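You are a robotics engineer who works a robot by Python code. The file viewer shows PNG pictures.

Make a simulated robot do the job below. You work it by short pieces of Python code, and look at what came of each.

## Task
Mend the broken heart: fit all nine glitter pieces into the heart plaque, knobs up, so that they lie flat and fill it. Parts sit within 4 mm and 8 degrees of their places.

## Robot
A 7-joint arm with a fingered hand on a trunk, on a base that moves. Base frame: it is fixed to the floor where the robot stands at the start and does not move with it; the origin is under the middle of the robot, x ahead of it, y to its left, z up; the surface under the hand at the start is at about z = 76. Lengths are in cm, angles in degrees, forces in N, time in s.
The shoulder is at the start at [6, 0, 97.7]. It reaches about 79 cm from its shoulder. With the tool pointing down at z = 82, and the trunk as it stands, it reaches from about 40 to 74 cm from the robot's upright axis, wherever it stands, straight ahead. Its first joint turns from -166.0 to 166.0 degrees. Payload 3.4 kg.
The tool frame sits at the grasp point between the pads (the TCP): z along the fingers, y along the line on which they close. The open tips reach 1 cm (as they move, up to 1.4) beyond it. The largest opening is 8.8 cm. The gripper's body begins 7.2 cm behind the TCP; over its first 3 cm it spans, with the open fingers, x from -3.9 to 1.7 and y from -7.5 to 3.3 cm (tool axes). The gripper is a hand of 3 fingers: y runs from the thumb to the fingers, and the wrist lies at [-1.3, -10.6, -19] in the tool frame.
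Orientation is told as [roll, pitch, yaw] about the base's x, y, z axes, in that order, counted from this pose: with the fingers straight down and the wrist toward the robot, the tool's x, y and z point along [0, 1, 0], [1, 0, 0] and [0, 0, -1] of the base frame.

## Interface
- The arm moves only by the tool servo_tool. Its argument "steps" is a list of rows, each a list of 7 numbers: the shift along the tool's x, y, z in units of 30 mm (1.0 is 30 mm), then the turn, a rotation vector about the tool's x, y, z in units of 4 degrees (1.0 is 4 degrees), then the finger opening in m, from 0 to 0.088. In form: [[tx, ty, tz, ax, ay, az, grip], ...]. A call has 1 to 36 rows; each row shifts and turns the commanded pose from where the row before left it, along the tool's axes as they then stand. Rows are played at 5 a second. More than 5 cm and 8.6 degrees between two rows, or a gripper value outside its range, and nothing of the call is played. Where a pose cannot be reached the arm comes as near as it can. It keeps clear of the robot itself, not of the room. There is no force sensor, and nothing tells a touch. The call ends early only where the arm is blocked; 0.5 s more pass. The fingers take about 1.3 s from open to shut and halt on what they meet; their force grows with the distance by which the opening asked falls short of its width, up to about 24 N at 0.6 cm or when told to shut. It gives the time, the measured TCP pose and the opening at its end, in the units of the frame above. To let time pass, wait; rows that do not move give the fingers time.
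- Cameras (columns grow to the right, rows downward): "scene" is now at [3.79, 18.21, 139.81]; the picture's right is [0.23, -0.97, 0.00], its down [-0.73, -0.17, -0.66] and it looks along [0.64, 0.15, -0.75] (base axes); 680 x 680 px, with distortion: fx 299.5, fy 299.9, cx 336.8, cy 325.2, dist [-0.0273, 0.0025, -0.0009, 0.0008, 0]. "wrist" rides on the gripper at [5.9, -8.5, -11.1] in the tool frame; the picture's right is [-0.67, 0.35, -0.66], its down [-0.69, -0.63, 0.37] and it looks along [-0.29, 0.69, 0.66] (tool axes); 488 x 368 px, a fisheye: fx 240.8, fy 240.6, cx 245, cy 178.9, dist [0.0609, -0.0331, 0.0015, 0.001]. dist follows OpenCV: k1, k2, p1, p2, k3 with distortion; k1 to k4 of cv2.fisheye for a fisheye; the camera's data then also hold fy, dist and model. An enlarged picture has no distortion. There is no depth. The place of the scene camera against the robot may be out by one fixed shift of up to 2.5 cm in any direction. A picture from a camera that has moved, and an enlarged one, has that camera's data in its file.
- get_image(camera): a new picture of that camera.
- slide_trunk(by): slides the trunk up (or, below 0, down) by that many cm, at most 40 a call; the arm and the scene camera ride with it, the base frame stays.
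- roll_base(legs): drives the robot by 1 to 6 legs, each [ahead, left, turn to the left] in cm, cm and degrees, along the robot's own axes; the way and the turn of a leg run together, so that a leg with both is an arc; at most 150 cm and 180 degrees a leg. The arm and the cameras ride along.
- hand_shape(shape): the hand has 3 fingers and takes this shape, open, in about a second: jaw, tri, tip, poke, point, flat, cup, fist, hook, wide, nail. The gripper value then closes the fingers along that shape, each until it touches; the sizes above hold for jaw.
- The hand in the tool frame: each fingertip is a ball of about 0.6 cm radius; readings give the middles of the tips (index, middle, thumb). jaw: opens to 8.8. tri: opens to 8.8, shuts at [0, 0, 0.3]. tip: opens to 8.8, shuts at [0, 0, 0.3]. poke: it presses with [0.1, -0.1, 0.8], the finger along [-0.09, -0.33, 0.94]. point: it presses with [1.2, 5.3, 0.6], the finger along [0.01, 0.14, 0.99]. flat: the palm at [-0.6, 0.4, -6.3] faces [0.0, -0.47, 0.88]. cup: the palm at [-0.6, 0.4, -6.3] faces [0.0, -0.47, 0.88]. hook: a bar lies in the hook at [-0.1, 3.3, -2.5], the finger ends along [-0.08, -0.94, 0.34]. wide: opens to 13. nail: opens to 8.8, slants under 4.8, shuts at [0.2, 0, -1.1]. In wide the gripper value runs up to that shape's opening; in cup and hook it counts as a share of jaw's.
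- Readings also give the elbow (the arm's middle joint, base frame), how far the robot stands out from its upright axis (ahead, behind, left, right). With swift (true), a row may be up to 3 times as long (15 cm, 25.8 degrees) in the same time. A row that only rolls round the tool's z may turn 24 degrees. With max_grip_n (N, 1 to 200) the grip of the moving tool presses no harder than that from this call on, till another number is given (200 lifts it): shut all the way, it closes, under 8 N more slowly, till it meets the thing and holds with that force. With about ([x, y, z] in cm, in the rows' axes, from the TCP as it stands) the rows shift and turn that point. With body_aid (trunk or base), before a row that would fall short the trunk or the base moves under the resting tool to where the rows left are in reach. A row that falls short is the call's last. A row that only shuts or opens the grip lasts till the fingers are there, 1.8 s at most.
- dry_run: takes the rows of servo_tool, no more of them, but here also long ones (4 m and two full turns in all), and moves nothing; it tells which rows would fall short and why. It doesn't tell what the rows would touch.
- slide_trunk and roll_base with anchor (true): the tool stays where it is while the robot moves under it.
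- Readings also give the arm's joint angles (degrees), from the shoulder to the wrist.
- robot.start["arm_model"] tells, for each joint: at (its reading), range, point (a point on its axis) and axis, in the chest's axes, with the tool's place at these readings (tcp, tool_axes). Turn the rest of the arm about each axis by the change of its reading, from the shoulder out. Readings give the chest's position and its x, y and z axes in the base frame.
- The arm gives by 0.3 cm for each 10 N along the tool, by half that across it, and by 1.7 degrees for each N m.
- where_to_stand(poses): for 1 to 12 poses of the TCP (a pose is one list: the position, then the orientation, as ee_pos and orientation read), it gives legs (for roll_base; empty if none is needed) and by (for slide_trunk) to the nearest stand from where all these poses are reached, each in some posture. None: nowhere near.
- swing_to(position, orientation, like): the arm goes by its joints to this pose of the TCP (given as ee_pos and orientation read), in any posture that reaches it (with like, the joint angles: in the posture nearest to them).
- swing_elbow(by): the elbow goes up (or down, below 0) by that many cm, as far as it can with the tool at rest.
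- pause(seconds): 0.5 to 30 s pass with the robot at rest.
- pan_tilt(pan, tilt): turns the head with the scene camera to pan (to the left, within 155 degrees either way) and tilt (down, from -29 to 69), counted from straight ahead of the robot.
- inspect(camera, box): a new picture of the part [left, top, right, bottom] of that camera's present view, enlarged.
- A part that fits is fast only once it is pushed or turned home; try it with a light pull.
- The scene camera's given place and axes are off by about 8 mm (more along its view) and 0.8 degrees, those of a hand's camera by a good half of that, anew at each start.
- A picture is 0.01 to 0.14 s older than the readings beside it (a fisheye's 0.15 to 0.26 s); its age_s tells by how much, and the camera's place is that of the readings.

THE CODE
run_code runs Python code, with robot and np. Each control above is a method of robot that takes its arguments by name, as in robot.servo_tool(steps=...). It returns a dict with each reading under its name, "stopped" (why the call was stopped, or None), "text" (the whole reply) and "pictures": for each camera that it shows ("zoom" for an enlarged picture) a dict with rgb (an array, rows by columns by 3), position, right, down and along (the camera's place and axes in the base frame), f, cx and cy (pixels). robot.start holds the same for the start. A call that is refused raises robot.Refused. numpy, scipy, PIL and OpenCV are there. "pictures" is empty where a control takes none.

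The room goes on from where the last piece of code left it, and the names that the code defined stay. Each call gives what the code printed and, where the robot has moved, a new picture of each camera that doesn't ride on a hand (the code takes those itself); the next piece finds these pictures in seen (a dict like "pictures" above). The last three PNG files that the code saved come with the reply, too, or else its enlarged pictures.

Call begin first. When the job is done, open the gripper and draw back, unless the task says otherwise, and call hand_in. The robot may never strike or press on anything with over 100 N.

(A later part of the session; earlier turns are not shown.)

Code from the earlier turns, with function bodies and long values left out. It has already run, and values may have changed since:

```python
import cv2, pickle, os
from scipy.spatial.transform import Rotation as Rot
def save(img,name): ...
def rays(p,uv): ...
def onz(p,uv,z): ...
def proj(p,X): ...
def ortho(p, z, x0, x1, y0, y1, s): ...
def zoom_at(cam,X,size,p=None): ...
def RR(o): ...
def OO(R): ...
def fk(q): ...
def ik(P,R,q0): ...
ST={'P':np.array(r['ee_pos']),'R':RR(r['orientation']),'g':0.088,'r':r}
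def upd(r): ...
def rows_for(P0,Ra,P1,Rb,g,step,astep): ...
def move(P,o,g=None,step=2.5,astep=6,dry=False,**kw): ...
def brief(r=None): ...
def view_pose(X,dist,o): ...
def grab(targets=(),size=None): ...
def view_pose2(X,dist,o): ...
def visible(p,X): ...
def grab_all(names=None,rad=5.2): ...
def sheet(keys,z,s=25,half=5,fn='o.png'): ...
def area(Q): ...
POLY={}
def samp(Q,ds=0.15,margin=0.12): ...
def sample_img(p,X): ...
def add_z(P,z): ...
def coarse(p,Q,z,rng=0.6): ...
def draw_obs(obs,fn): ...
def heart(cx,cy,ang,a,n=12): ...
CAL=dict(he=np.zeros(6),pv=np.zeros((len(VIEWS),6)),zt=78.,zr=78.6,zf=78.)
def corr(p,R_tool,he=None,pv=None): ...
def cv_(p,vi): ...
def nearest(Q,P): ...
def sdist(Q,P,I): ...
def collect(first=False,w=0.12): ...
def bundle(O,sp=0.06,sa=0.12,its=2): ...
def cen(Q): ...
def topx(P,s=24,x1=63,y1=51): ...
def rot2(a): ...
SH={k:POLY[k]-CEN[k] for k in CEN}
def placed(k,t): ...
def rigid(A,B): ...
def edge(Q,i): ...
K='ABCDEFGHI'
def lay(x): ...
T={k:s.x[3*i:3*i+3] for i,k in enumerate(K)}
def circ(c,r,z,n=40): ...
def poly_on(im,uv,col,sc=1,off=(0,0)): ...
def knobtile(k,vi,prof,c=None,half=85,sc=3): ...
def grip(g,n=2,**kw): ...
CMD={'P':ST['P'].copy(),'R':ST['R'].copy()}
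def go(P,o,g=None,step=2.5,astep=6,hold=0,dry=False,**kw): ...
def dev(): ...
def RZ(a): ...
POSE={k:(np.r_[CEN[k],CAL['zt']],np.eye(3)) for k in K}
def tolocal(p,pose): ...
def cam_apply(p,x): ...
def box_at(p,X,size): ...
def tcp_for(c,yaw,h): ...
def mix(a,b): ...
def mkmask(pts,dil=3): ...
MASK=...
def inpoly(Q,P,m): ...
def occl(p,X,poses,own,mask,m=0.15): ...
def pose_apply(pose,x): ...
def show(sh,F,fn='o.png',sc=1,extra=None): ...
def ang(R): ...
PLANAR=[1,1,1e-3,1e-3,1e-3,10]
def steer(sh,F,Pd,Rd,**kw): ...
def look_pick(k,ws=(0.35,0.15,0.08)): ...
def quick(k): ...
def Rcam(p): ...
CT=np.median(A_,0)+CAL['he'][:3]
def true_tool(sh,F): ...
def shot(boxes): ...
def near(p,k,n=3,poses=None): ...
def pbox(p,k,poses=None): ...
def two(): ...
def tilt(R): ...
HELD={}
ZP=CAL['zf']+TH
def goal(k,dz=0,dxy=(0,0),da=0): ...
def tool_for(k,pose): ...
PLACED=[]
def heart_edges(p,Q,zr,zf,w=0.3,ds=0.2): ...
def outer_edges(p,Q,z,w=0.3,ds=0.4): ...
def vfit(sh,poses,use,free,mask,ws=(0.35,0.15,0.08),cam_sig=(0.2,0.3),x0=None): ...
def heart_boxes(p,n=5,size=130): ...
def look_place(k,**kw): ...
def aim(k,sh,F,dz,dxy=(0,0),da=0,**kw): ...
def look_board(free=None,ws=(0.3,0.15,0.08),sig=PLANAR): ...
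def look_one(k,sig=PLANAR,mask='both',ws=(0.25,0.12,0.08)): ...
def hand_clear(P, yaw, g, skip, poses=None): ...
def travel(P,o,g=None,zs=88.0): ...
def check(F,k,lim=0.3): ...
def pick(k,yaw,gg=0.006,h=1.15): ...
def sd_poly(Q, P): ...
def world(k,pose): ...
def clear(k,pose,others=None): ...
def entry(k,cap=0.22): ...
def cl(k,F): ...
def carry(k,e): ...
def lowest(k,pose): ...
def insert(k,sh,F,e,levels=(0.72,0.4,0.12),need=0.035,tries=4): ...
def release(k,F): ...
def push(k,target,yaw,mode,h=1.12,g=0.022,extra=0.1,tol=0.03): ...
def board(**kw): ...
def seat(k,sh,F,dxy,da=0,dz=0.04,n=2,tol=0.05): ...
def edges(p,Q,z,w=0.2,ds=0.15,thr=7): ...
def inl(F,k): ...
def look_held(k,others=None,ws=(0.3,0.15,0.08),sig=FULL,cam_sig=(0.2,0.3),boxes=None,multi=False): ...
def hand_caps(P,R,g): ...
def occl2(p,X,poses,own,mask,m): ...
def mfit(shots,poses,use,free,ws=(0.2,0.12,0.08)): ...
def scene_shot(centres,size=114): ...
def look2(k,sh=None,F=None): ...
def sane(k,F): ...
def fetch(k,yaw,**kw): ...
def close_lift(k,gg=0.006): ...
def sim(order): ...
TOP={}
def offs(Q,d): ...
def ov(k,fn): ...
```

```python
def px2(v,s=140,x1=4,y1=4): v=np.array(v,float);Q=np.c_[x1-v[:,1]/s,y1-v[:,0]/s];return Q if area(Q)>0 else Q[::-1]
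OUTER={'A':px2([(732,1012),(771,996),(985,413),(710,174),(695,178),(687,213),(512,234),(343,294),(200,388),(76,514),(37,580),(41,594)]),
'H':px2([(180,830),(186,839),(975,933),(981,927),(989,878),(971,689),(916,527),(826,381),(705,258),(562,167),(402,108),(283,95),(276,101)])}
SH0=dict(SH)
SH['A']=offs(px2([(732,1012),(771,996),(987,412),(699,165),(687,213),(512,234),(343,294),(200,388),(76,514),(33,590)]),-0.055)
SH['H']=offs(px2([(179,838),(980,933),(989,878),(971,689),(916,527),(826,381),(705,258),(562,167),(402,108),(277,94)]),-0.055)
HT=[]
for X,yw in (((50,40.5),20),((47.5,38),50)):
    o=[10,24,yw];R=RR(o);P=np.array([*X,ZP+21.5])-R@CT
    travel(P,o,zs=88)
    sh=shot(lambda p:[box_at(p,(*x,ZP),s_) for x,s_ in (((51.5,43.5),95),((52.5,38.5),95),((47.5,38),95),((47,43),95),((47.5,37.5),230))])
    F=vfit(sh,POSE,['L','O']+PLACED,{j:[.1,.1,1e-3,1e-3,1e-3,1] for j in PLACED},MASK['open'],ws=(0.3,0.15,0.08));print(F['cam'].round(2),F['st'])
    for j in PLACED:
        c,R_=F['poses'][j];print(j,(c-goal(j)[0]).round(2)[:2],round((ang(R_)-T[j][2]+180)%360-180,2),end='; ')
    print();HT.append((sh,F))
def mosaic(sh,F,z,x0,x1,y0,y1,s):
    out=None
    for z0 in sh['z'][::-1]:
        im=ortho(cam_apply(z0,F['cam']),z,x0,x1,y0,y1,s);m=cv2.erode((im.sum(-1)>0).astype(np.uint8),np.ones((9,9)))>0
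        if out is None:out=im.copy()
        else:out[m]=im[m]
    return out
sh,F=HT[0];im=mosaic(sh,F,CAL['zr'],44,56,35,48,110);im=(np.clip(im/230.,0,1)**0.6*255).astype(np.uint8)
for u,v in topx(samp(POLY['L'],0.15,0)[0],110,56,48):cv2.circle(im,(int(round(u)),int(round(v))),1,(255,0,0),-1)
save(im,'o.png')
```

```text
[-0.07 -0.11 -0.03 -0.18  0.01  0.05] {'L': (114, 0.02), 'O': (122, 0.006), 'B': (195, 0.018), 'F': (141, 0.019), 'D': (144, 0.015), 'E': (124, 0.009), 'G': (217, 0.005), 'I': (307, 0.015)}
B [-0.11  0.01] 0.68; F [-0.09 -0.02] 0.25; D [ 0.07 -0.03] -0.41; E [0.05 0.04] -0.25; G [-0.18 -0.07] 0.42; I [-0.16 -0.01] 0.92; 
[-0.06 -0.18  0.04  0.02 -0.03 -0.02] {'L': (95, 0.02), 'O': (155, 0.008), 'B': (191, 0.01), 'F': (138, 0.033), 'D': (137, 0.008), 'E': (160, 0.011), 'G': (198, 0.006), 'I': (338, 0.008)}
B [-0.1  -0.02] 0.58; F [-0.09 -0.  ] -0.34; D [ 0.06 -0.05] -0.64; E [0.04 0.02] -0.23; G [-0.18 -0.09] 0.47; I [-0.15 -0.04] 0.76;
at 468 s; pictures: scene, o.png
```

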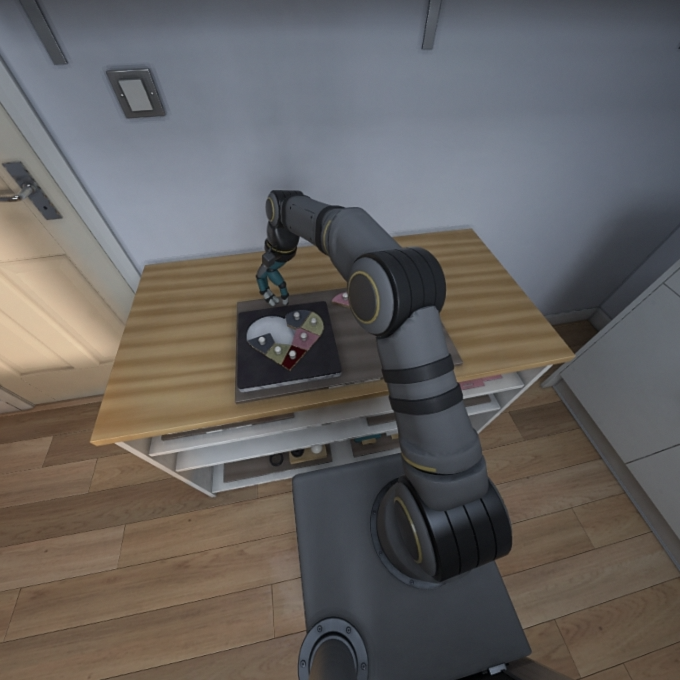

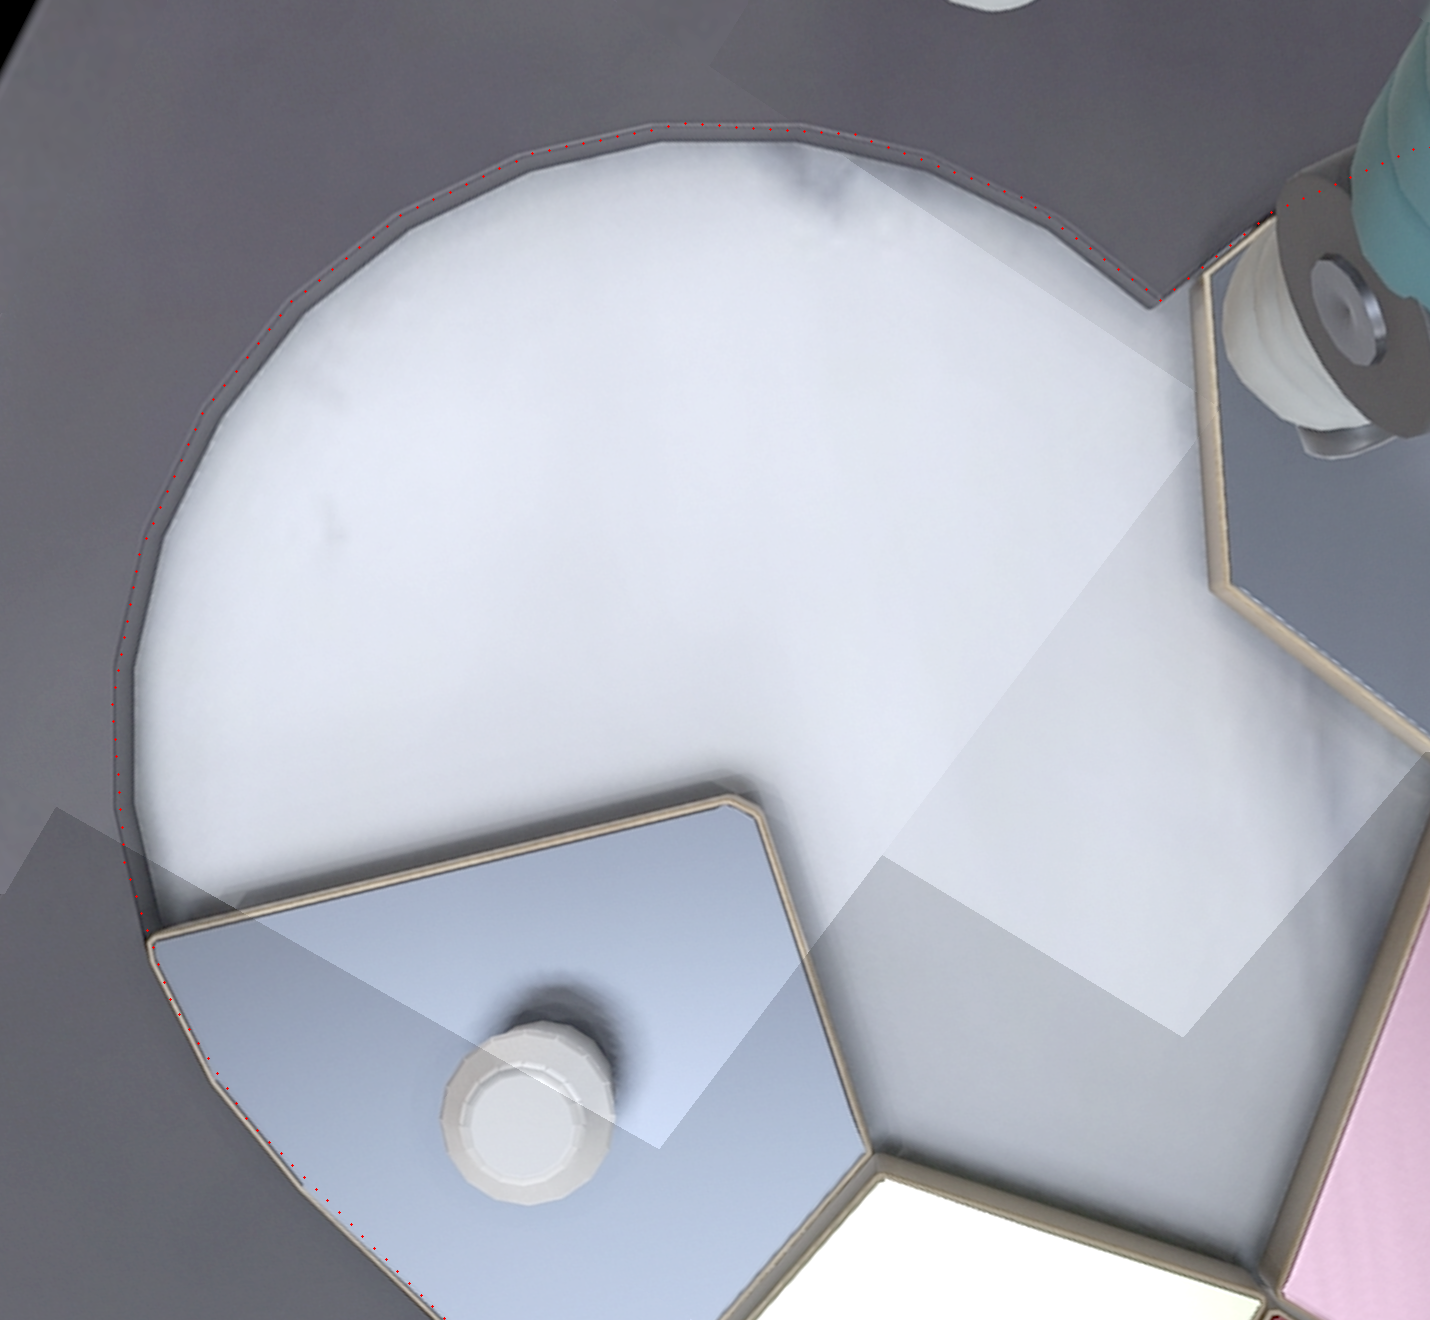

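```python
for j in PLACED:
    cs=[F_['poses'][j] for _,F_ in HT];POSE[j]=(np.r_[np.mean([c[0][:2] for c in cs],0),ZP],RZ(T[j][2]+np.mean([(ang(c[1])-T[j][2]+180)%360-180 for c in cs])))
sh,F=HT[0];cam=cam_apply(sh['p'],F['cam'])['position']
def unpx(v,z):
    v=np.array(v,float);P=np.c_[56-v[:,1]/110,48-v[:,0]/110];return cam[:2]+(P-cam[:2])*(cam[2]-z)/(cam[2]-CAL['zr'])
fl=unpx([(1151,309),(1045,231),(925,171),(797,142),(662,142),(528,172),(408,231),(303,315),(220,420),(163,540),(134,670),(134,803)],CAL['zf'])
print('new vs old wall',sd_poly(POLY['L'],fl).round(2));print(POLY['L'][22:].round(2),fl[-1])
L0=POLY['L'].copy();POLY['L']=np.vstack([L0[:13],fl,L0[23:]])
cI,RI=F['poses']['I'];Io=(unpx([(730,794),(764,812)],ZP)-cI[:2])@RI[:2,:2];print(Io.round(2),SH['I'][1:3].round(2))
QI=offs(SH['I'],0.05);
def isect(a,b,c,d):
    t=np.linalg.solve(np.c_[b-a,c-d],c-a);return a+t[0]*(b-a)
QI[1]=Io[1];QI[2]=Io[0];OUTER['I']=QI;SH['I']=offs(QI,-0.05)
def cutc(Q,r=0.04):
    out=[]
    for i in range(len(Q)):
        a,b,c=Q[i-1],Q[i],Q[(i+1)%len(Q)];u=(a-b)/np.linalg.norm(a-b);v=(c-b)/np.linalg.norm(c-b)
        out+=[b+u*r,b+v*r] if u@v>-0.6 else [b]
    return np.array(out)
for j in K:
    if j not in OUTER:OUTER[j]=cutc(offs(SH[j],0.055 if j in 'CFE' else 0.045))
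def worldo(k,pose): return OUTER[k]@pose[1][:2,:2].T+pose[0][:2]
def clear(k,pose,others=None):
    Q=worldo(k,pose);Lq=POLY['L']
    out={'wall':min((-sd_poly(Lq,Q)).min(),sd_poly(Q,Lq[[13]]).min())}
    for j in (PLACED if others is None else others):
        if j==k or np.linalg.norm(POSE[j][0][:2]-pose[0][:2])>8:continue
        Qj=worldo(j,POSE[j]);out[j]=min(sd_poly(Qj,Q).min(),sd_poly(Q,Qj).min())
    return {a:float(b) for a,b in out.items() if b<0.6 or a=='wall'}
for j in PLACED:print(j,{a:round(b,2) for a,b in clear(j,POSE[j]).items()})
sim([('A',(0.03,0.0),0),('H',(-0.08,0.06),0.7),('C',(-0.05,0),0)])
sim([('A',(0.0,-0.03),0),('C',(-0.08,0),0.5),('H',(0,0),0)])
```

```text
new vs old wall [ 0.    0.01  0.05  0.03  0.01  0.01 -0.01 -0.   -0.01  0.01  0.03  0.04]
[[49.6  46.98]
 [48.17 46.87]
 [46.92 46.46]
 [45.83 45.77]] [48.67168609 46.95090863]
[[-2.32  2.18]
 [-2.1   2.45]] [[-2.14  2.31]
 [-2.21  2.08]]
B {'wall': -0.06, 'F': 0.08, 'D': 0.21, 'E': 0.26, 'G': 0.14}
F {'wall': -0.01, 'B': 0.08, 'G': -0.03}
D {'wall': -0.03, 'B': 0.21, 'E': 0.14}
E {'wall': -0.02, 'B': 0.26, 'D': 0.14}
G {'wall': -0.0, 'B': 0.14, 'F': -0.03, 'I': 0.14}
I {'wall': -0.05, 'G': 0.14}
A entry [-0.03  0.01 -0.37] {'wall': 0.1, 'E': 0.1, 'I': 0.1}
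     final {'wall': 0.03, 'E': 0.09, 'I': 0.16}
H entry [-0.07 -0.03  0.29] {'wall': 0.1, 'I': 0.14, 'A': 0.1}
     final {'wall': 0.02, 'I': 0.17, 'A': 0.17}
C entry [-0.   -0.02  0.01] {'wall': 2.78, 'B': 0.08, 'F': 0.36, 'E': 0.09, 'G': 0.24, 'I': 0.08, 'A': 0.1, 'H': 0.58}
     final {'wall': 2.82, 'B': 0.08, 'F': 0.32, 'E': 0.14, 'G': 0.19, 'I': 0.05, 'A': 0.13, 'H': 0.59}

A entry [-0.03  0.01 -0.37] {'wall': 0.1, 'E': 0.1, 'I': 0.1}
     final {'wall': 0.05, 'E': 0.06, 'I': 0.14}
C entry [-0.02 -0.03  0.33] {'wall': 2.79, 'B': 0.08, 'F': 0.34, 'E': 0.09, 'G': 0.24, 'I': 0.08, 'A': 0.09}
     final {'wall': 2.84, 'B': 0.09, 'F': 0.29, 'E': 0.15, 'G': 0.18, 'I': 0.02, 'A': 0.14}
H entry [-0.06 -0.04  0.29] {'wall': 0.11, 'I': 0.15, 'A': 0.11, 'C': 0.54}
     final {'wall': 0.07, 'I': 0.2, 'A': 0.12}
at 468 s; pictures: none, as the robot has not moved
```

```python
sh,F=push('B',(0.0,-0.11),-2,'thumb')
for j in PLACED:print(j,{a:round(b,2) for a,b in clear(j,POSE[j]).items()})
entry('C')
```

```text
dir in tool [-0.67  0.74  0.  ] len 0.15 knob at contact [-0.84 -0.76  0.  ]
clear 1.44
B (171, 0.008) err [-0.08  0.    0.  ] yaw 0.99 tilt [-0. -0.] in tool [-0.93 -0.46  4.64]
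B (162, 0.004) err [-0.08  0.    0.  ] yaw 0.86 tilt [-0.  0.] in tool [-1.01 -0.54  2.97]
B (150, 0.005) err [-0.08  0.    0.  ] yaw 0.80 tilt [-0.  0.] in tool [-1.17 -0.65  1.2 ]
B (141, 0.005) err [-0.07 -0.    0.  ] yaw 0.84 tilt [-0.  0.] in tool [-0.85 -0.61  1.08]
B (140, 0.005) err [-0.02 -0.05  0.  ] yaw 0.97 tilt [-0.  0.] in tool [-0.84 -0.6   1.07]
B (135, 0.005) err [ 0.01 -0.09  0.  ] yaw 0.67 tilt [-0.  0.] in tool [-0.8  -0.58  1.08]
moved 0.13 of 0.15, travel 0.28
cam [ 0.   -0.01 -0.04 -0.12 -0.04  0.06] {'L': (117, 0.005), 'O': (121, 0.008), 'B': (336, 0.008), 'F': (416, 0.002), 'D': (143, 0.005), 'E': (206, 0.009), 'G': (412, 0.009), 'I': (404, 0.008)}
  B err [ 0.01 -0.09  0.  ] yaw 0.55 tilt [-0.  0.] sd [0.01 0.01 0.   0.   0.   0.1 ]
  F err [-0.11 -0.01  0.  ] yaw 0.38 tilt [-0. -0.] sd [0.01 0.01 0.   0.   0.   0.08]
  D err [ 0.04 -0.04 -0.  ] yaw -0.67 tilt [0. 0.] sd [0.01 0.01 0.   0.   0.   0.13]
  E err [0.01 0.02 0.  ] yaw -0.28 tilt [ 0. -0.] sd [0.01 0.01 0.   0.   0.   0.17]
  G err [-0.21 -0.11  0.  ] yaw 0.19 tilt [ 0. -0.] sd [0.01 0.01 0.   0.   0.   0.11]
  I err [-0.17 -0.02 -0.  ] yaw 0.63 tilt [ 0. -0.] sd [0.01 0.01 0.   0.   0.   0.09]
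B {'wall': -0.04, 'F': 0.24, 'D': 0.06, 'E': 0.13, 'G': 0.24}
F {'wall': -0.03, 'B': 0.24, 'G': -0.03}
D {'wall': -0.02, 'B': 0.06, 'E': 0.12}
E {'wall': 0.01, 'B': 0.13, 'D': 0.12}
G {'wall': -0.01, 'B': 0.24, 'F': -0.03, 'I': 0.19}
I {'wall': -0.06, 'G': 0.19}
entry [-0.01 -0.01 -0.56] {'wall': 2.8, 'B': 0.1, 'F': 0.36, 'E': 0.1, 'G': 0.24, 'I': 0.09}
at 481 s; pictures: scene, o.png
```

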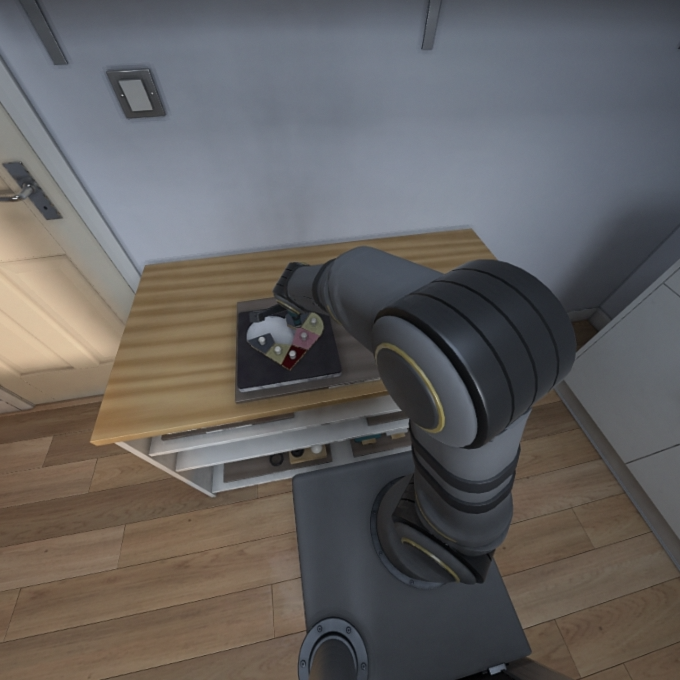

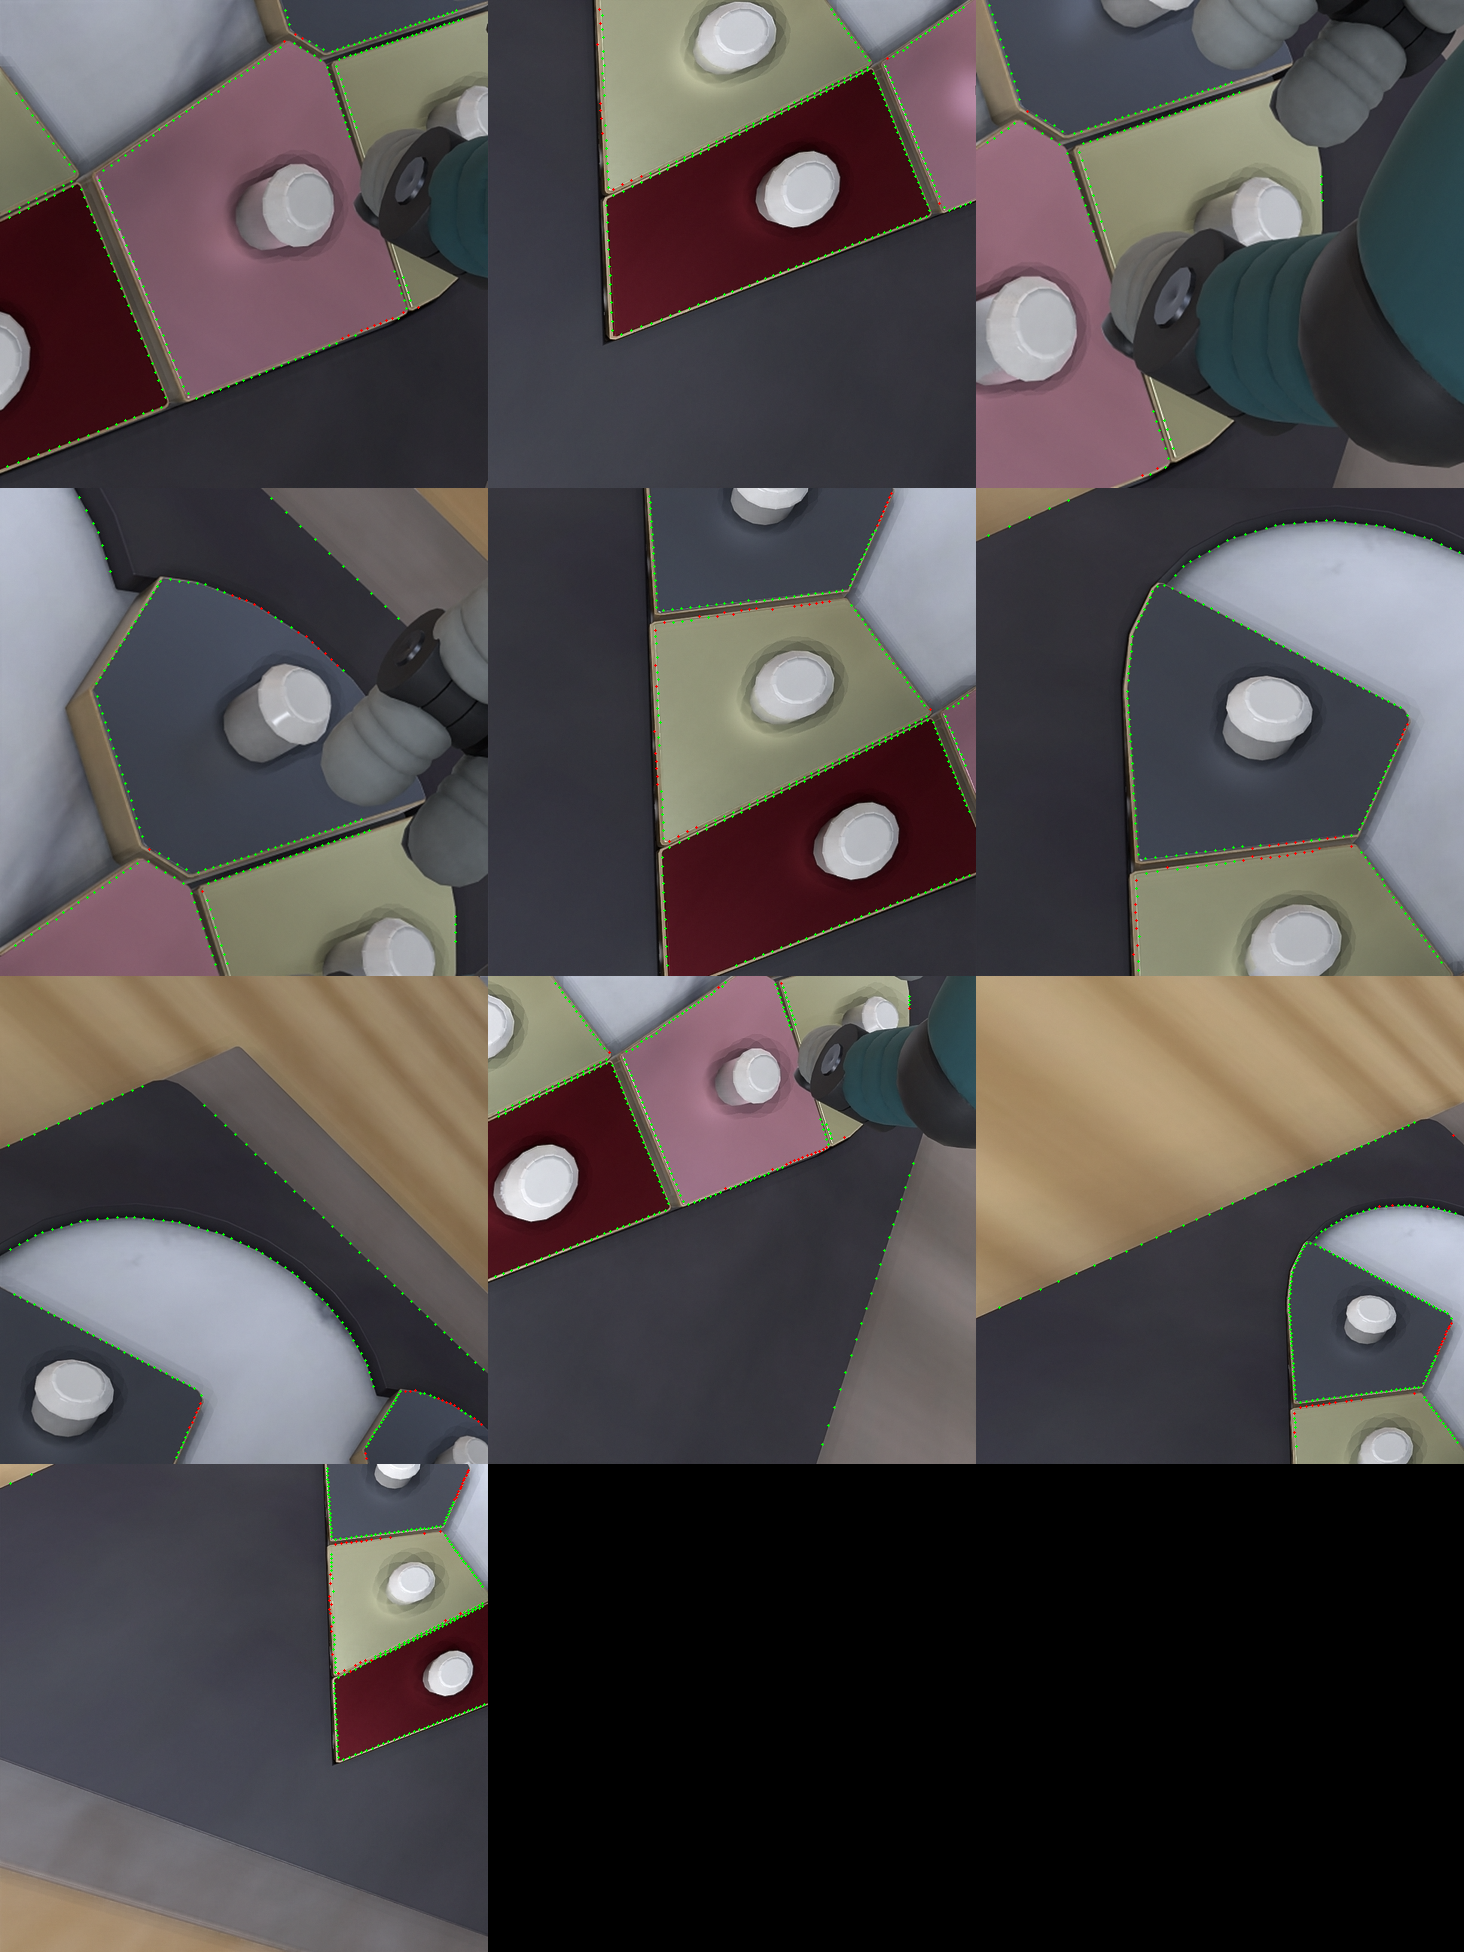

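```python
for yw in (70,80,90,100,110): print(yw,round(hand_clear(tcp_for(goal('C')[0],yw,0),yw,0.02,'C'),2),end='; ')
def look_pick(k,ws=(0.35,0.15,0.08)):
    ks=[]
    def bx(p):
        ks.extend([k]+near(p,k));return [pbox(p,j) for j in ks]
    sh=shot(bx);F=vfit(sh,POSE,ks,{k:PLANAR},MASK['open'],ws=ws,cam_sig=(0.2,0.3) if len(ks)>2 else (0.06,0.15))
    Pt,Rt=true_tool(sh,F);c=F['poses'][k][0]
    print('cam',F['cam'].round(2),'pc',F['x'][[6,7,11]].round(2),F['st'],'knob in tool',(Rt.T@(c-Pt)).round(2),'true-cmd',(Pt-sh['cP']).round(2))
    return sh,F
def check(F,k,lim=0.3):
    n,m=F['st'].get(k,(0,9));assert n>40 and m<0.022 and np.linalg.norm(F['x'][6:8])<lim,('bad fit',n,m,F['x'][6:])
sh,F=pick('C',20);sane('C',F)
import io,contextlib
def wob(k,n=5):
    L=[]
    for i in range(n):
        go(CMD['P']+[0,0,0.25*(-1)**(i+1)],CMD['R'],step=0.2)
        with contextlib.redirect_stdout(io.StringIO()): look_held(k,others=[],cam_sig=(1e-3,1e-3))
        L.append(np.r_[HELD[k][0],OO(HELD[k][1].T)])
    print(np.array(L).round(2),ST['r']['opening'],ST['r']['fingertips'])
wob('C',4)
```

```text
70 0.82; 80 0.99; 90 1.31; 100 1.6; 110 1.64; clear 9
cam [-0.    0.02 -0.02 -0.15 -0.1   0.17] pc [0.12 0.   0.17] {'C': (97, 0.002), 'A': (106, 0.008)} knob in tool [-0.16  0.41  5.75] true-cmd [0.05 0.06 0.28]
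cam [-0.    0.    0.02 -0.04 -0.11  0.  ] pc [ 0.08 -0.03 -0.28] {'C': (90, 0.005)} knob in tool [-0.03  0.19  3.01] true-cmd [0.17 0.09 0.28]
cam [ 0.   -0.   -0.01 -0.02 -0.03 -0.  ] pc [-0.09  0.11  0.04] {'C': (62, 0.005)} knob in tool [-0.01  0.3   1.3 ] true-cmd [0.04 0.19 0.29]
1.12 [[0.72, 1.15, 0.25], [-0.68, 0.94, 0.26], [0.0, -0.81, 0.04]]
cam [-0.  0.  0. -0. -0. -0.] {'C': (76, 0.001)} inl 73 
  piece [58.22  1.83 78.12] yaw 2.38 tilt [-0.95  2.9 ] sd [0.17 0.18 0.17 0.69 0.48 0.41] in tool [0.14 0.36 1.07] [-0.3 -3.2 17.7] tool [57.93  1.58 79.19]
cam [0.01 0.02 0.   0.01 0.   0.  ] {'C': (77, 0.002)} inl 73 
  piece [58.03  1.68 79.24] yaw 5.10 tilt [-2.05  1.58] sd [0.17 0.18 0.17 0.75 0.51 0.4 ] in tool [0.07 0.31 1.09] [ 1.4 -2.3 14.9] tool [57.76  1.5  80.33]
0.99 [[0.72, 1.15, 0.25], [-0.74, 0.97, 0.19], [0.01, -0.97, 0.14]]
[[ 0.09  0.31  1.07  1.8  -2.81 16.8 ]
 [ 0.09  0.31  1.07  1.83 -2.81 16.81]
 [ 0.09  0.31  1.07  1.77 -2.82 16.81]
 [ 0.08  0.31  1.07  1.8  -2.81 16.82]] 1.03 [[0.72, 1.15, 0.25], [-0.74, 0.97, 0.19], [0.01, -0.97, 0.14]]
at 501 s; pictures: scene, o1.png, o2.png
```

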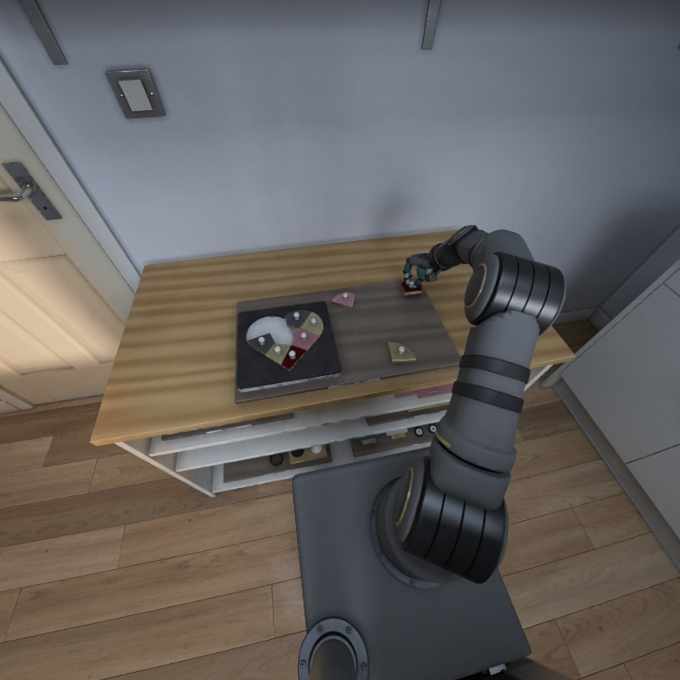

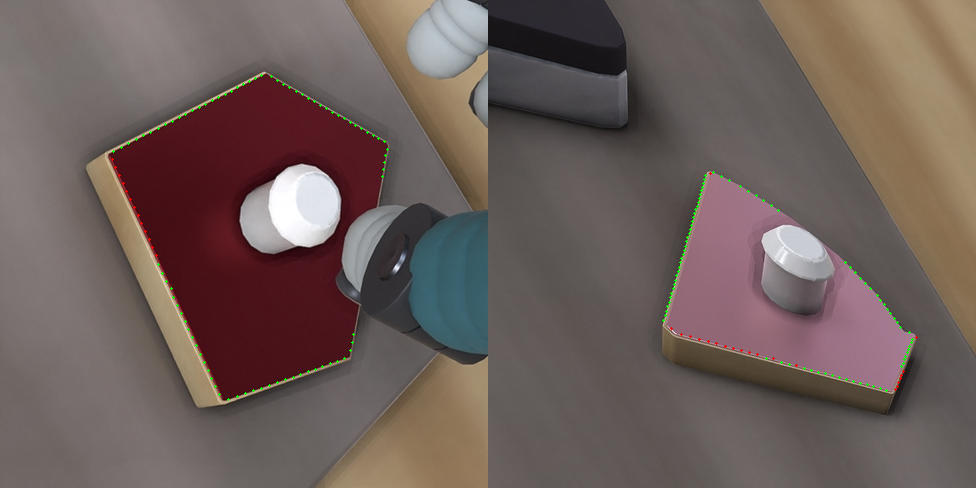

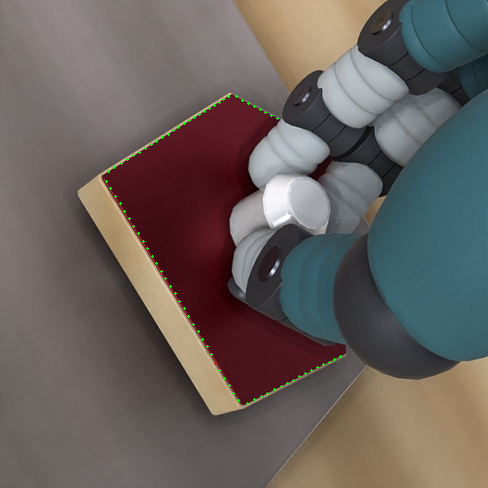

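```python
k='C'
def err(k,F,e):
    c,R=F['poses'][k];return (c-goal(k,0,e[:2])[0]),(ang(R)-T[k][2]-e[2]+180)%360-180
def nudge(k,sh,F,e,dz,gain=0.8,level=0.6):
    # move the held piece toward the entry pose; dz = change in height
    c,R=F['poses'][k];d,a=err(k,F,e);d=-gain*d;d[2]=dz
    tl=tilt(R);dR=RZ(-gain*a if abs(a)>0.4 else 0)@Rot.from_rotvec(np.radians([*(-level*tl*(np.linalg.norm(tl)>1.2)),0])).as_matrix()
    Pt,Rt=true_tool(sh,F);Pn=c+d+dR@(Pt-c)
    go(CMD['P']+Pn-Pt,dR@CMD['R'],step=0.12,astep=1)
    with contextlib.redirect_stdout(io.StringIO()): sh,F=look_place(k)
    d,a=err(k,F,e);print('d',d.round(2),'yaw %.1f'%a,'tilt',tilt(F['poses'][k][1]).round(1),'hand',HELD[k][0].round(2),OO(HELD[k][1].T).round(1),'inl',inl(F,k),{a:round(b,2) for a,b in clear(k,F['poses'][k]).items()})
    return sh,F
def hover(k,sh,F,e,n=6,need=0.06,zmin=1.02):
    for i in range(n):
        d,a=err(k,F,e)
        if min(clear(k,F['poses'][k]).values())>need and d[2]<zmin+0.15 and np.linalg.norm(tilt(F['poses'][k][1]))<2:break
        sh,F=nudge(k,sh,F,e,np.clip(zmin-d[2],-0.15,0.15))
    return sh,F
e=entry(k);sh,F=carry(k,e);sane(k,F)
aim(k,sh,F,1.5,e[:2],e[2]);sh,F=look_place(k);sane(k,F)
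sh,F=hover(k,sh,F,e,n=8);show(sh,F)
sh2,Fw,ss,Fs=look2(k,sh,F);show(ss,Fs,'o1.png')
```

```text
entry [-0.01 -0.01 -0.56] {'wall': 2.8, 'B': 0.1, 'F': 0.36, 'E': 0.1, 'G': 0.24, 'I': 0.09}
tool ori [ 1.8 -2.8 91.4] hand clear 1.37
cam [ 0.06 -0.12 -0.01 -0.01 -0.26  0.03] {'C': (135, 0.001), 'L': (25, 0.005), 'O': (156, 0.01), 'B': (166, 0.033), 'F': (206, 0.008), 'D': (103, 0.011), 'E': (140, 0.031), 'G': (225, 0.066), 'I': (188, 0.027)} inl 76 
  piece [47.47 37.75 83.25] yaw 74.06 tilt [ 0.3 -1.6] sd [0.01 0.01 0.02 0.27 0.55 0.25] in tool [0.08 0.31 1.08] [ 3.  -2.3 17.7] tool [47.59 37.4  84.31]
  ERR [-0.17 -0.08  3.64] yaw -1.07
cam [-0.04 -0.21  0.09  0.02 -0.08  0.07] {'C': (109, 0.001), 'L': (16, 0.008), 'O': (99, 0.009), 'B': (207, 0.022), 'F': (174, 0.02), 'D': (139, 0.023), 'E': (129, 0.014), 'G': (187, 0.058), 'I': (86, 0.02)} inl 76 
  piece [47.68 37.72 81.15] yaw 74.51 tilt [-0.15 -0.38] sd [0.01 0.01 0.02 0.27 0.6  0.27] in tool [0.08 0.31 1.07] [ 3.1 -2.4 17.8] tool [47.82 37.38 82.21]
  ERR [ 0.04 -0.11  1.54] yaw -0.62
d [ 0.05 -0.01  1.26] yaw -0.1 tilt [-0.2 -0.4] hand [0.08 0.31 1.07] [ 3.  -2.4 17.8] inl 76 {'wall': 2.76, 'B': 0.11, 'F': 0.41, 'E': 0.05, 'G': 0.29, 'I': 0.12}
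d [-0.03  0.1   1.16] yaw -0.1 tilt [-0.2 -0.4] hand [0.08 0.31 1.08] [ 3.  -2.4 17.8] inl 76 {'wall': 2.81, 'B': 0.18, 'F': 0.37, 'E': 0.18, 'G': 0.18, 'I': -0.01}
d [0.03 0.01 0.98] yaw -0.1 tilt [-0.2 -0.4] hand [0.08 0.31 1.08] [ 3.1 -2.4 17.8] inl 76 {'wall': 2.78, 'B': 0.11, 'F': 0.39, 'E': 0.08, 'G': 0.26, 'I': 0.1}
  2cam [ 0.   -0.04  0.01 -0.03  0.01  0.09] {'L': (32, 0.015), 'O': (58, 0.008), 'C': (72, 0.017), 'B': (120, 0.02), 'F': (118, 0.004), 'D': (85, 0.025), 'E': (72, 0.009), 'G': (98, 0.072), 'I': (118, 0.009)} 
  ERR [0.04 0.03 0.97] yaw -0.49 tilt [ 0.6 -0.4] in tool [0.05 0.34 1.09]
  clear {'wall': 2.75, 'B': 0.16, 'F': 0.42, 'E': 0.08, 'G': 0.28, 'I': 0.07}
at 514 s; pictures: scene, o.png, o1.png
```

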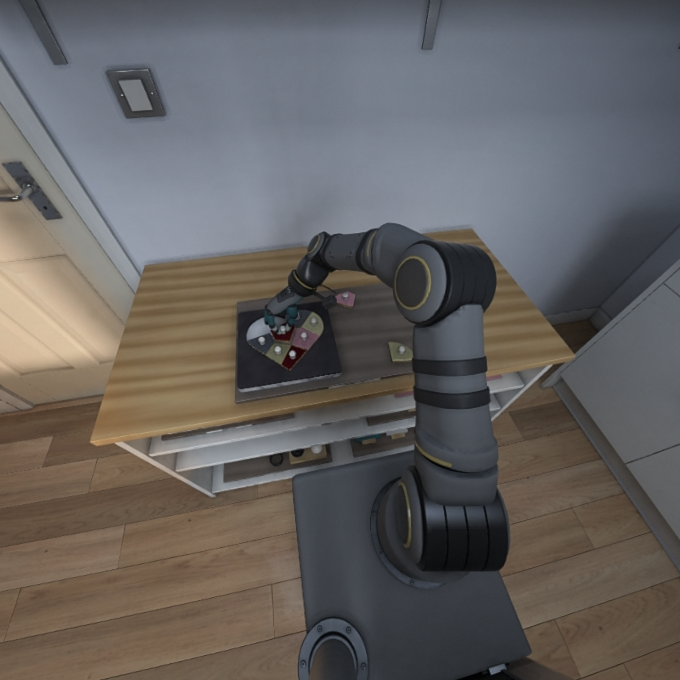

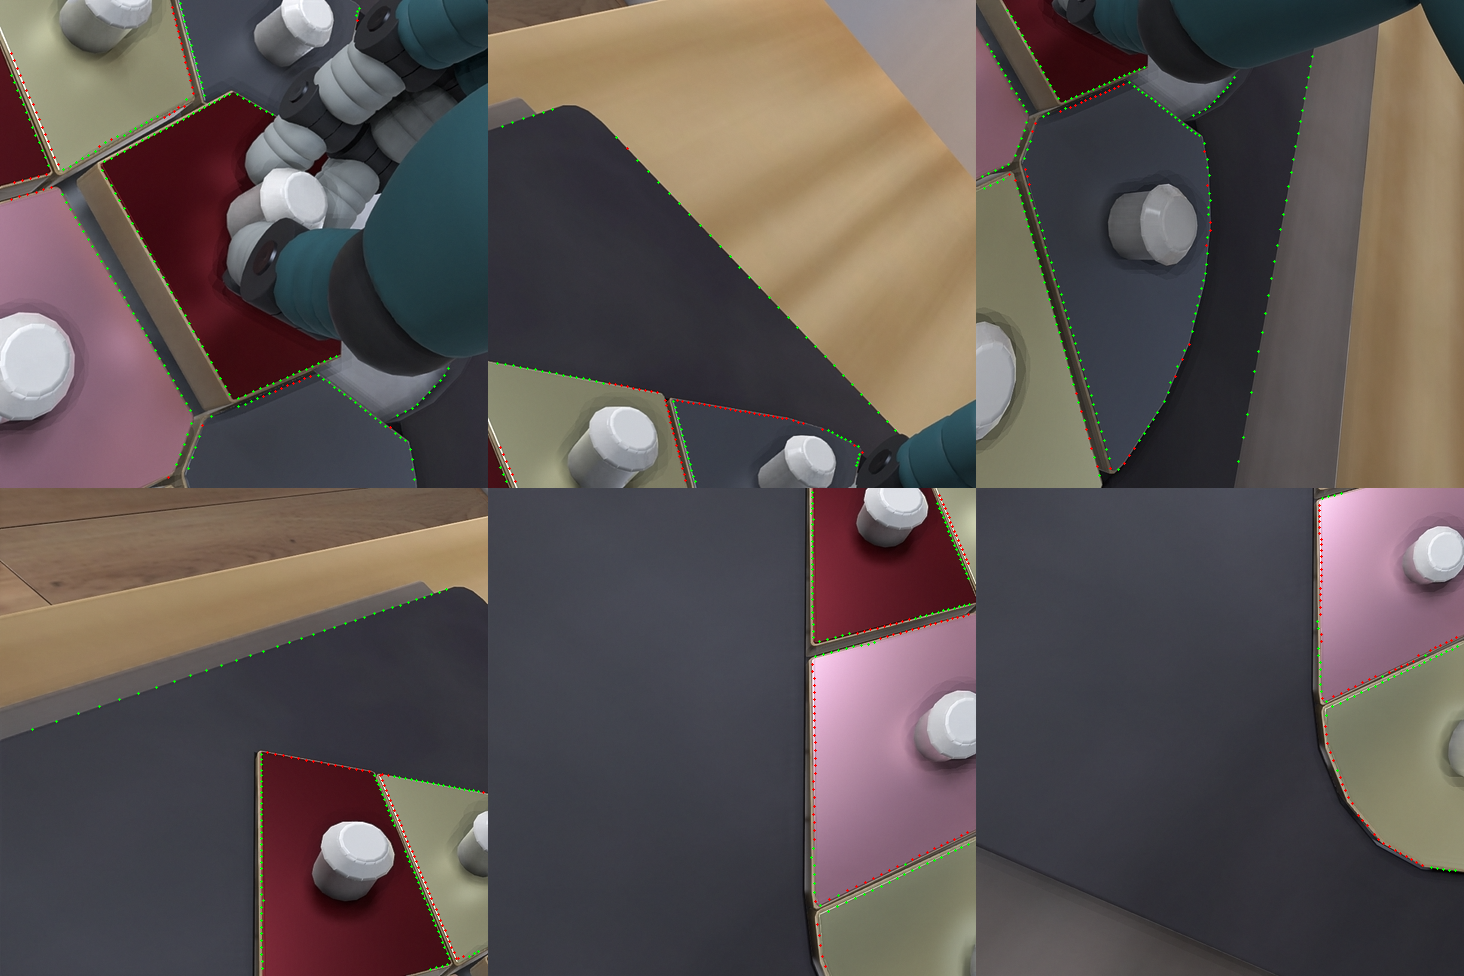

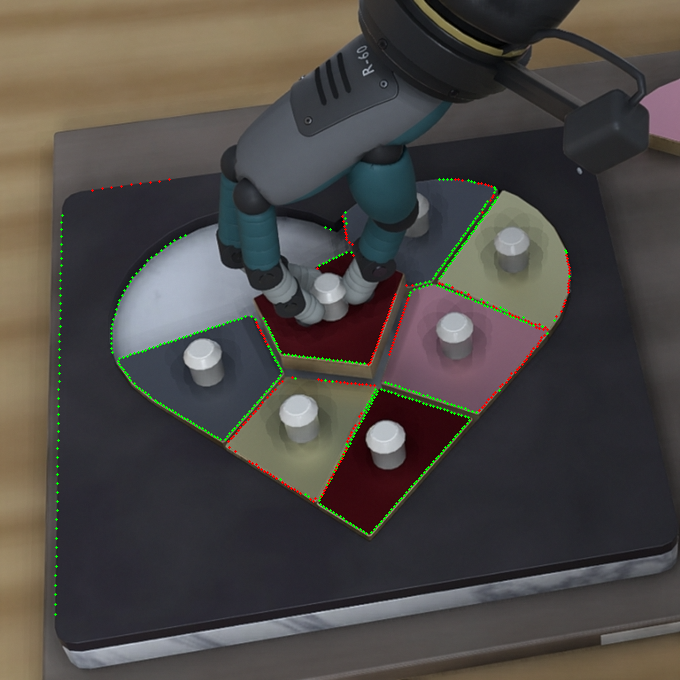

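```python
def descend(k,sh,F,e,step=0.2,gain=0.5,zend=0.08):
    lag=0
    for i in range(10):
        z0_=err(k,F,e)[0][2]
        if z0_<zend+0.04:return sh,F,True
        dz=-min(step,z0_-zend+0.02)
        sh,F=nudge(k,sh,F,e,dz,gain=gain,level=0)
        z1=err(k,F,e)[0][2];lag=max(0,lag+(z1-z0_-dz))
        if np.linalg.norm(tilt(F['poses'][k][1]))>4.5 or lag>0.22:
            print('SNAG? lag %.2f'%lag);return sh,F,z1<0.2
    return sh,F,False
sh,F,ok=descend(k,sh,F,e);print(ok)
save(cv2.resize(sh['z'][0]['rgb'],None,fx=2,fy=2),'o.png');save(scene_shot([(47,37.5,79.3)],70)['z'][0]['rgb'],'o2.png')
```

```text
d [0.02 0.04 0.73] yaw -0.2 tilt [-0.2 -0.4] hand [0.08 0.3  1.07] [ 3.1 -2.4 17.8] inl 76 {'wall': 2.78, 'B': 0.14, 'F': 0.39, 'E': 0.11, 'G': 0.24, 'I': 0.06}
d [-0.03 -0.05  0.63] yaw -0.1 tilt [-0.2 -0.5] hand [0.08 0.31 1.07] [ 3.1 -2.4 17.8] inl 76 {'wall': 2.85, 'B': 0.03, 'F': 0.31, 'E': 0.09, 'G': 0.22, 'I': 0.14}
d [-0.03 -0.01  0.48] yaw -0.2 tilt [-0.2 -0.4] hand [0.08 0.31 1.08] [ 3.  -2.4 17.8] inl 76 {'wall': 2.84, 'B': 0.08, 'F': 0.33, 'E': 0.12, 'G': 0.2, 'I': 0.09}
d [ 0.03 -0.    0.21] yaw -0.2 tilt [-0.2 -0.4] hand [0.08 0.31 1.08] [ 3.  -2.4 17.8] inl 76 {'wall': 2.78, 'B': 0.1, 'F': 0.38, 'E': 0.07, 'G': 0.26, 'I': 0.11}
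d [ 0.1  -0.02  0.12] yaw 0.7 tilt [-1.5  1.4] hand [0.05 0.29 1.07] [ 1.2 -3.6 17.1] inl 76 {'wall': 2.69, 'B': 0.15, 'F': 0.46, 'E': -0.01, 'G': 0.37, 'I': 0.12}
True
at 520 s; pictures: scene, o.png, o2.png
```

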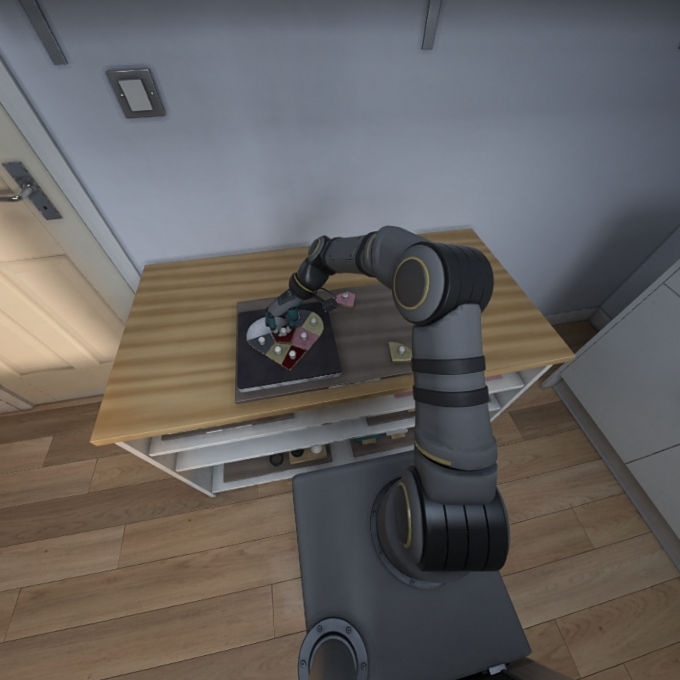

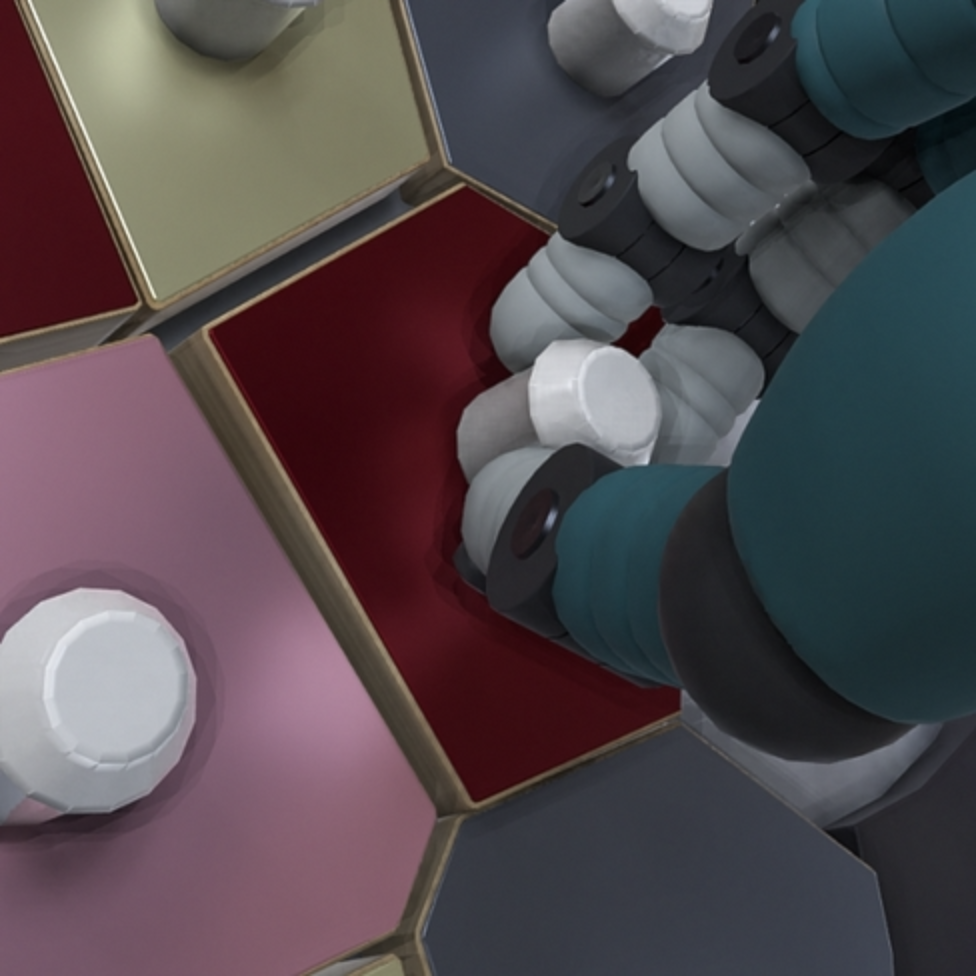

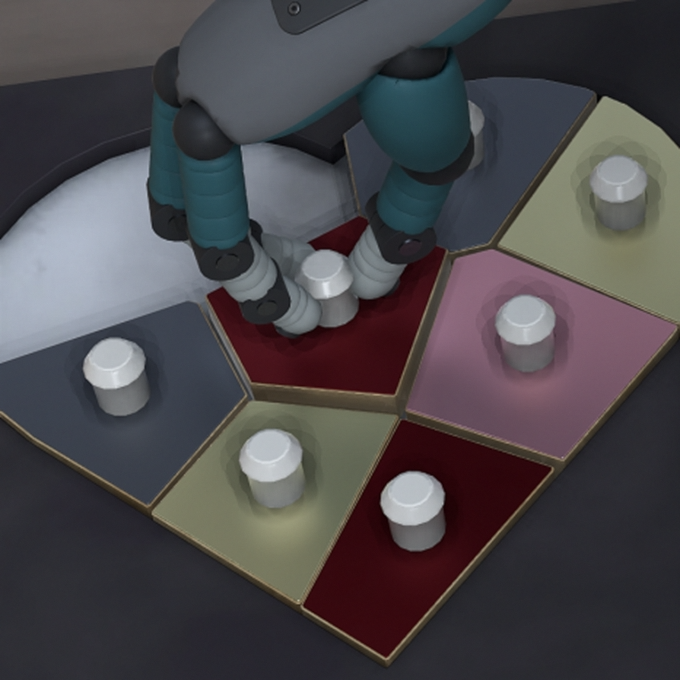

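```python
sh,F=seat(k,sh,F,(-0.14,-0.04),0,n=2)
sh,F=release(k,F)
save(scene_shot([(47,37.5,79.3)])['z'][0]['rgb'],'o2.png')
sim([('A',(0.0,-0.03),0),('H',(0,0),0)])
```

```text
cam [-0.   -0.03  0.06  0.06 -0.16  0.  ] {'C': (104, 0.001), 'L': (19, 0.006), 'O': (103, 0.006), 'B': (177, 0.044), 'F': (244, 0.018), 'D': (70, 0.026), 'E': (155, 0.009), 'G': (187, 0.052), 'I': (66, 0.022)} inl 76 
  piece [47.49 37.76 79.64] yaw 75.70 tilt [-0.66  0.11] sd [0.01 0.01 0.02 0.28 0.6  0.26] in tool [0.02 0.3  1.06] [ 2.4 -2.8 16.5] tool [47.57 37.42 80.69]
  ERR [-0.14 -0.07  0.03] yaw 0.57
  clear {'wall': 2.91, 'B': 0.04, 'F': 0.24, 'E': 0.13, 'G': 0.15, 'I': 0.08}
cam [ 0.16 -0.16 -0.06  0.03  0.15  0.05] {'L': (16, 0.021), 'O': (142, 0.005), 'B': (458, 0.017), 'F': (443, 0.003), 'D': (251, 0.003), 'E': (307, 0.009), 'G': (482, 0.007), 'I': (340, 0.007), 'C': (396, 0.003)}
  B err [ 0.02 -0.07  0.  ] yaw 0.96 tilt [-0.  0.] sd [0.01 0.01 0.   0.   0.   0.1 ]
  F err [-0.05 -0.04  0.  ] yaw 0.40 tilt [-0. -0.] sd [0.01 0.01 0.   0.   0.   0.08]
  D err [ 0.08 -0.05  0.  ] yaw -0.56 tilt [0. 0.] sd [0.01 0.01 0.   0.   0.   0.09]
  E err [0.06 0.   0.  ] yaw -0.39 tilt [ 0. -0.] sd [0.01 0.01 0.   0.   0.   0.12]
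  G err [-0.14 -0.05  0.  ] yaw 0.36 tilt [ 0. -0.] sd [0.01 0.01 0.   0.   0.   0.09]
  I err [-0.1  -0.02 -0.  ] yaw 0.87 tilt [0. 0.] sd [0.01 0.01 0.   0.   0.   0.11]
  C err [-0.06 -0.08 -0.  ] yaw -0.69 tilt [-0.  0.] sd [0.01 0.01 0.   0.   0.   0.09]
  full C [-0.06 -0.07 -0.02] tilt [-0.  -0.1]
  clear {'wall': 2.87, 'B': -0.03, 'F': 0.25, 'E': 0.15, 'G': 0.15, 'I': 0.12}
A entry [-0.    0.   -0.31] {'wall': 0.07, 'E': 0.12, 'I': 0.07, 'C': 0.14}
     final {'wall': 0.05, 'E': 0.08, 'I': 0.09, 'C': 0.11}
H entry [-0.03 -0.03  0.29] {'wall': 0.11, 'I': 0.12, 'A': 0.11}
     final {'wall': 0.07, 'I': 0.14, 'A': 0.12}
at 526 s; pictures: scene, o.png, o2.png
```

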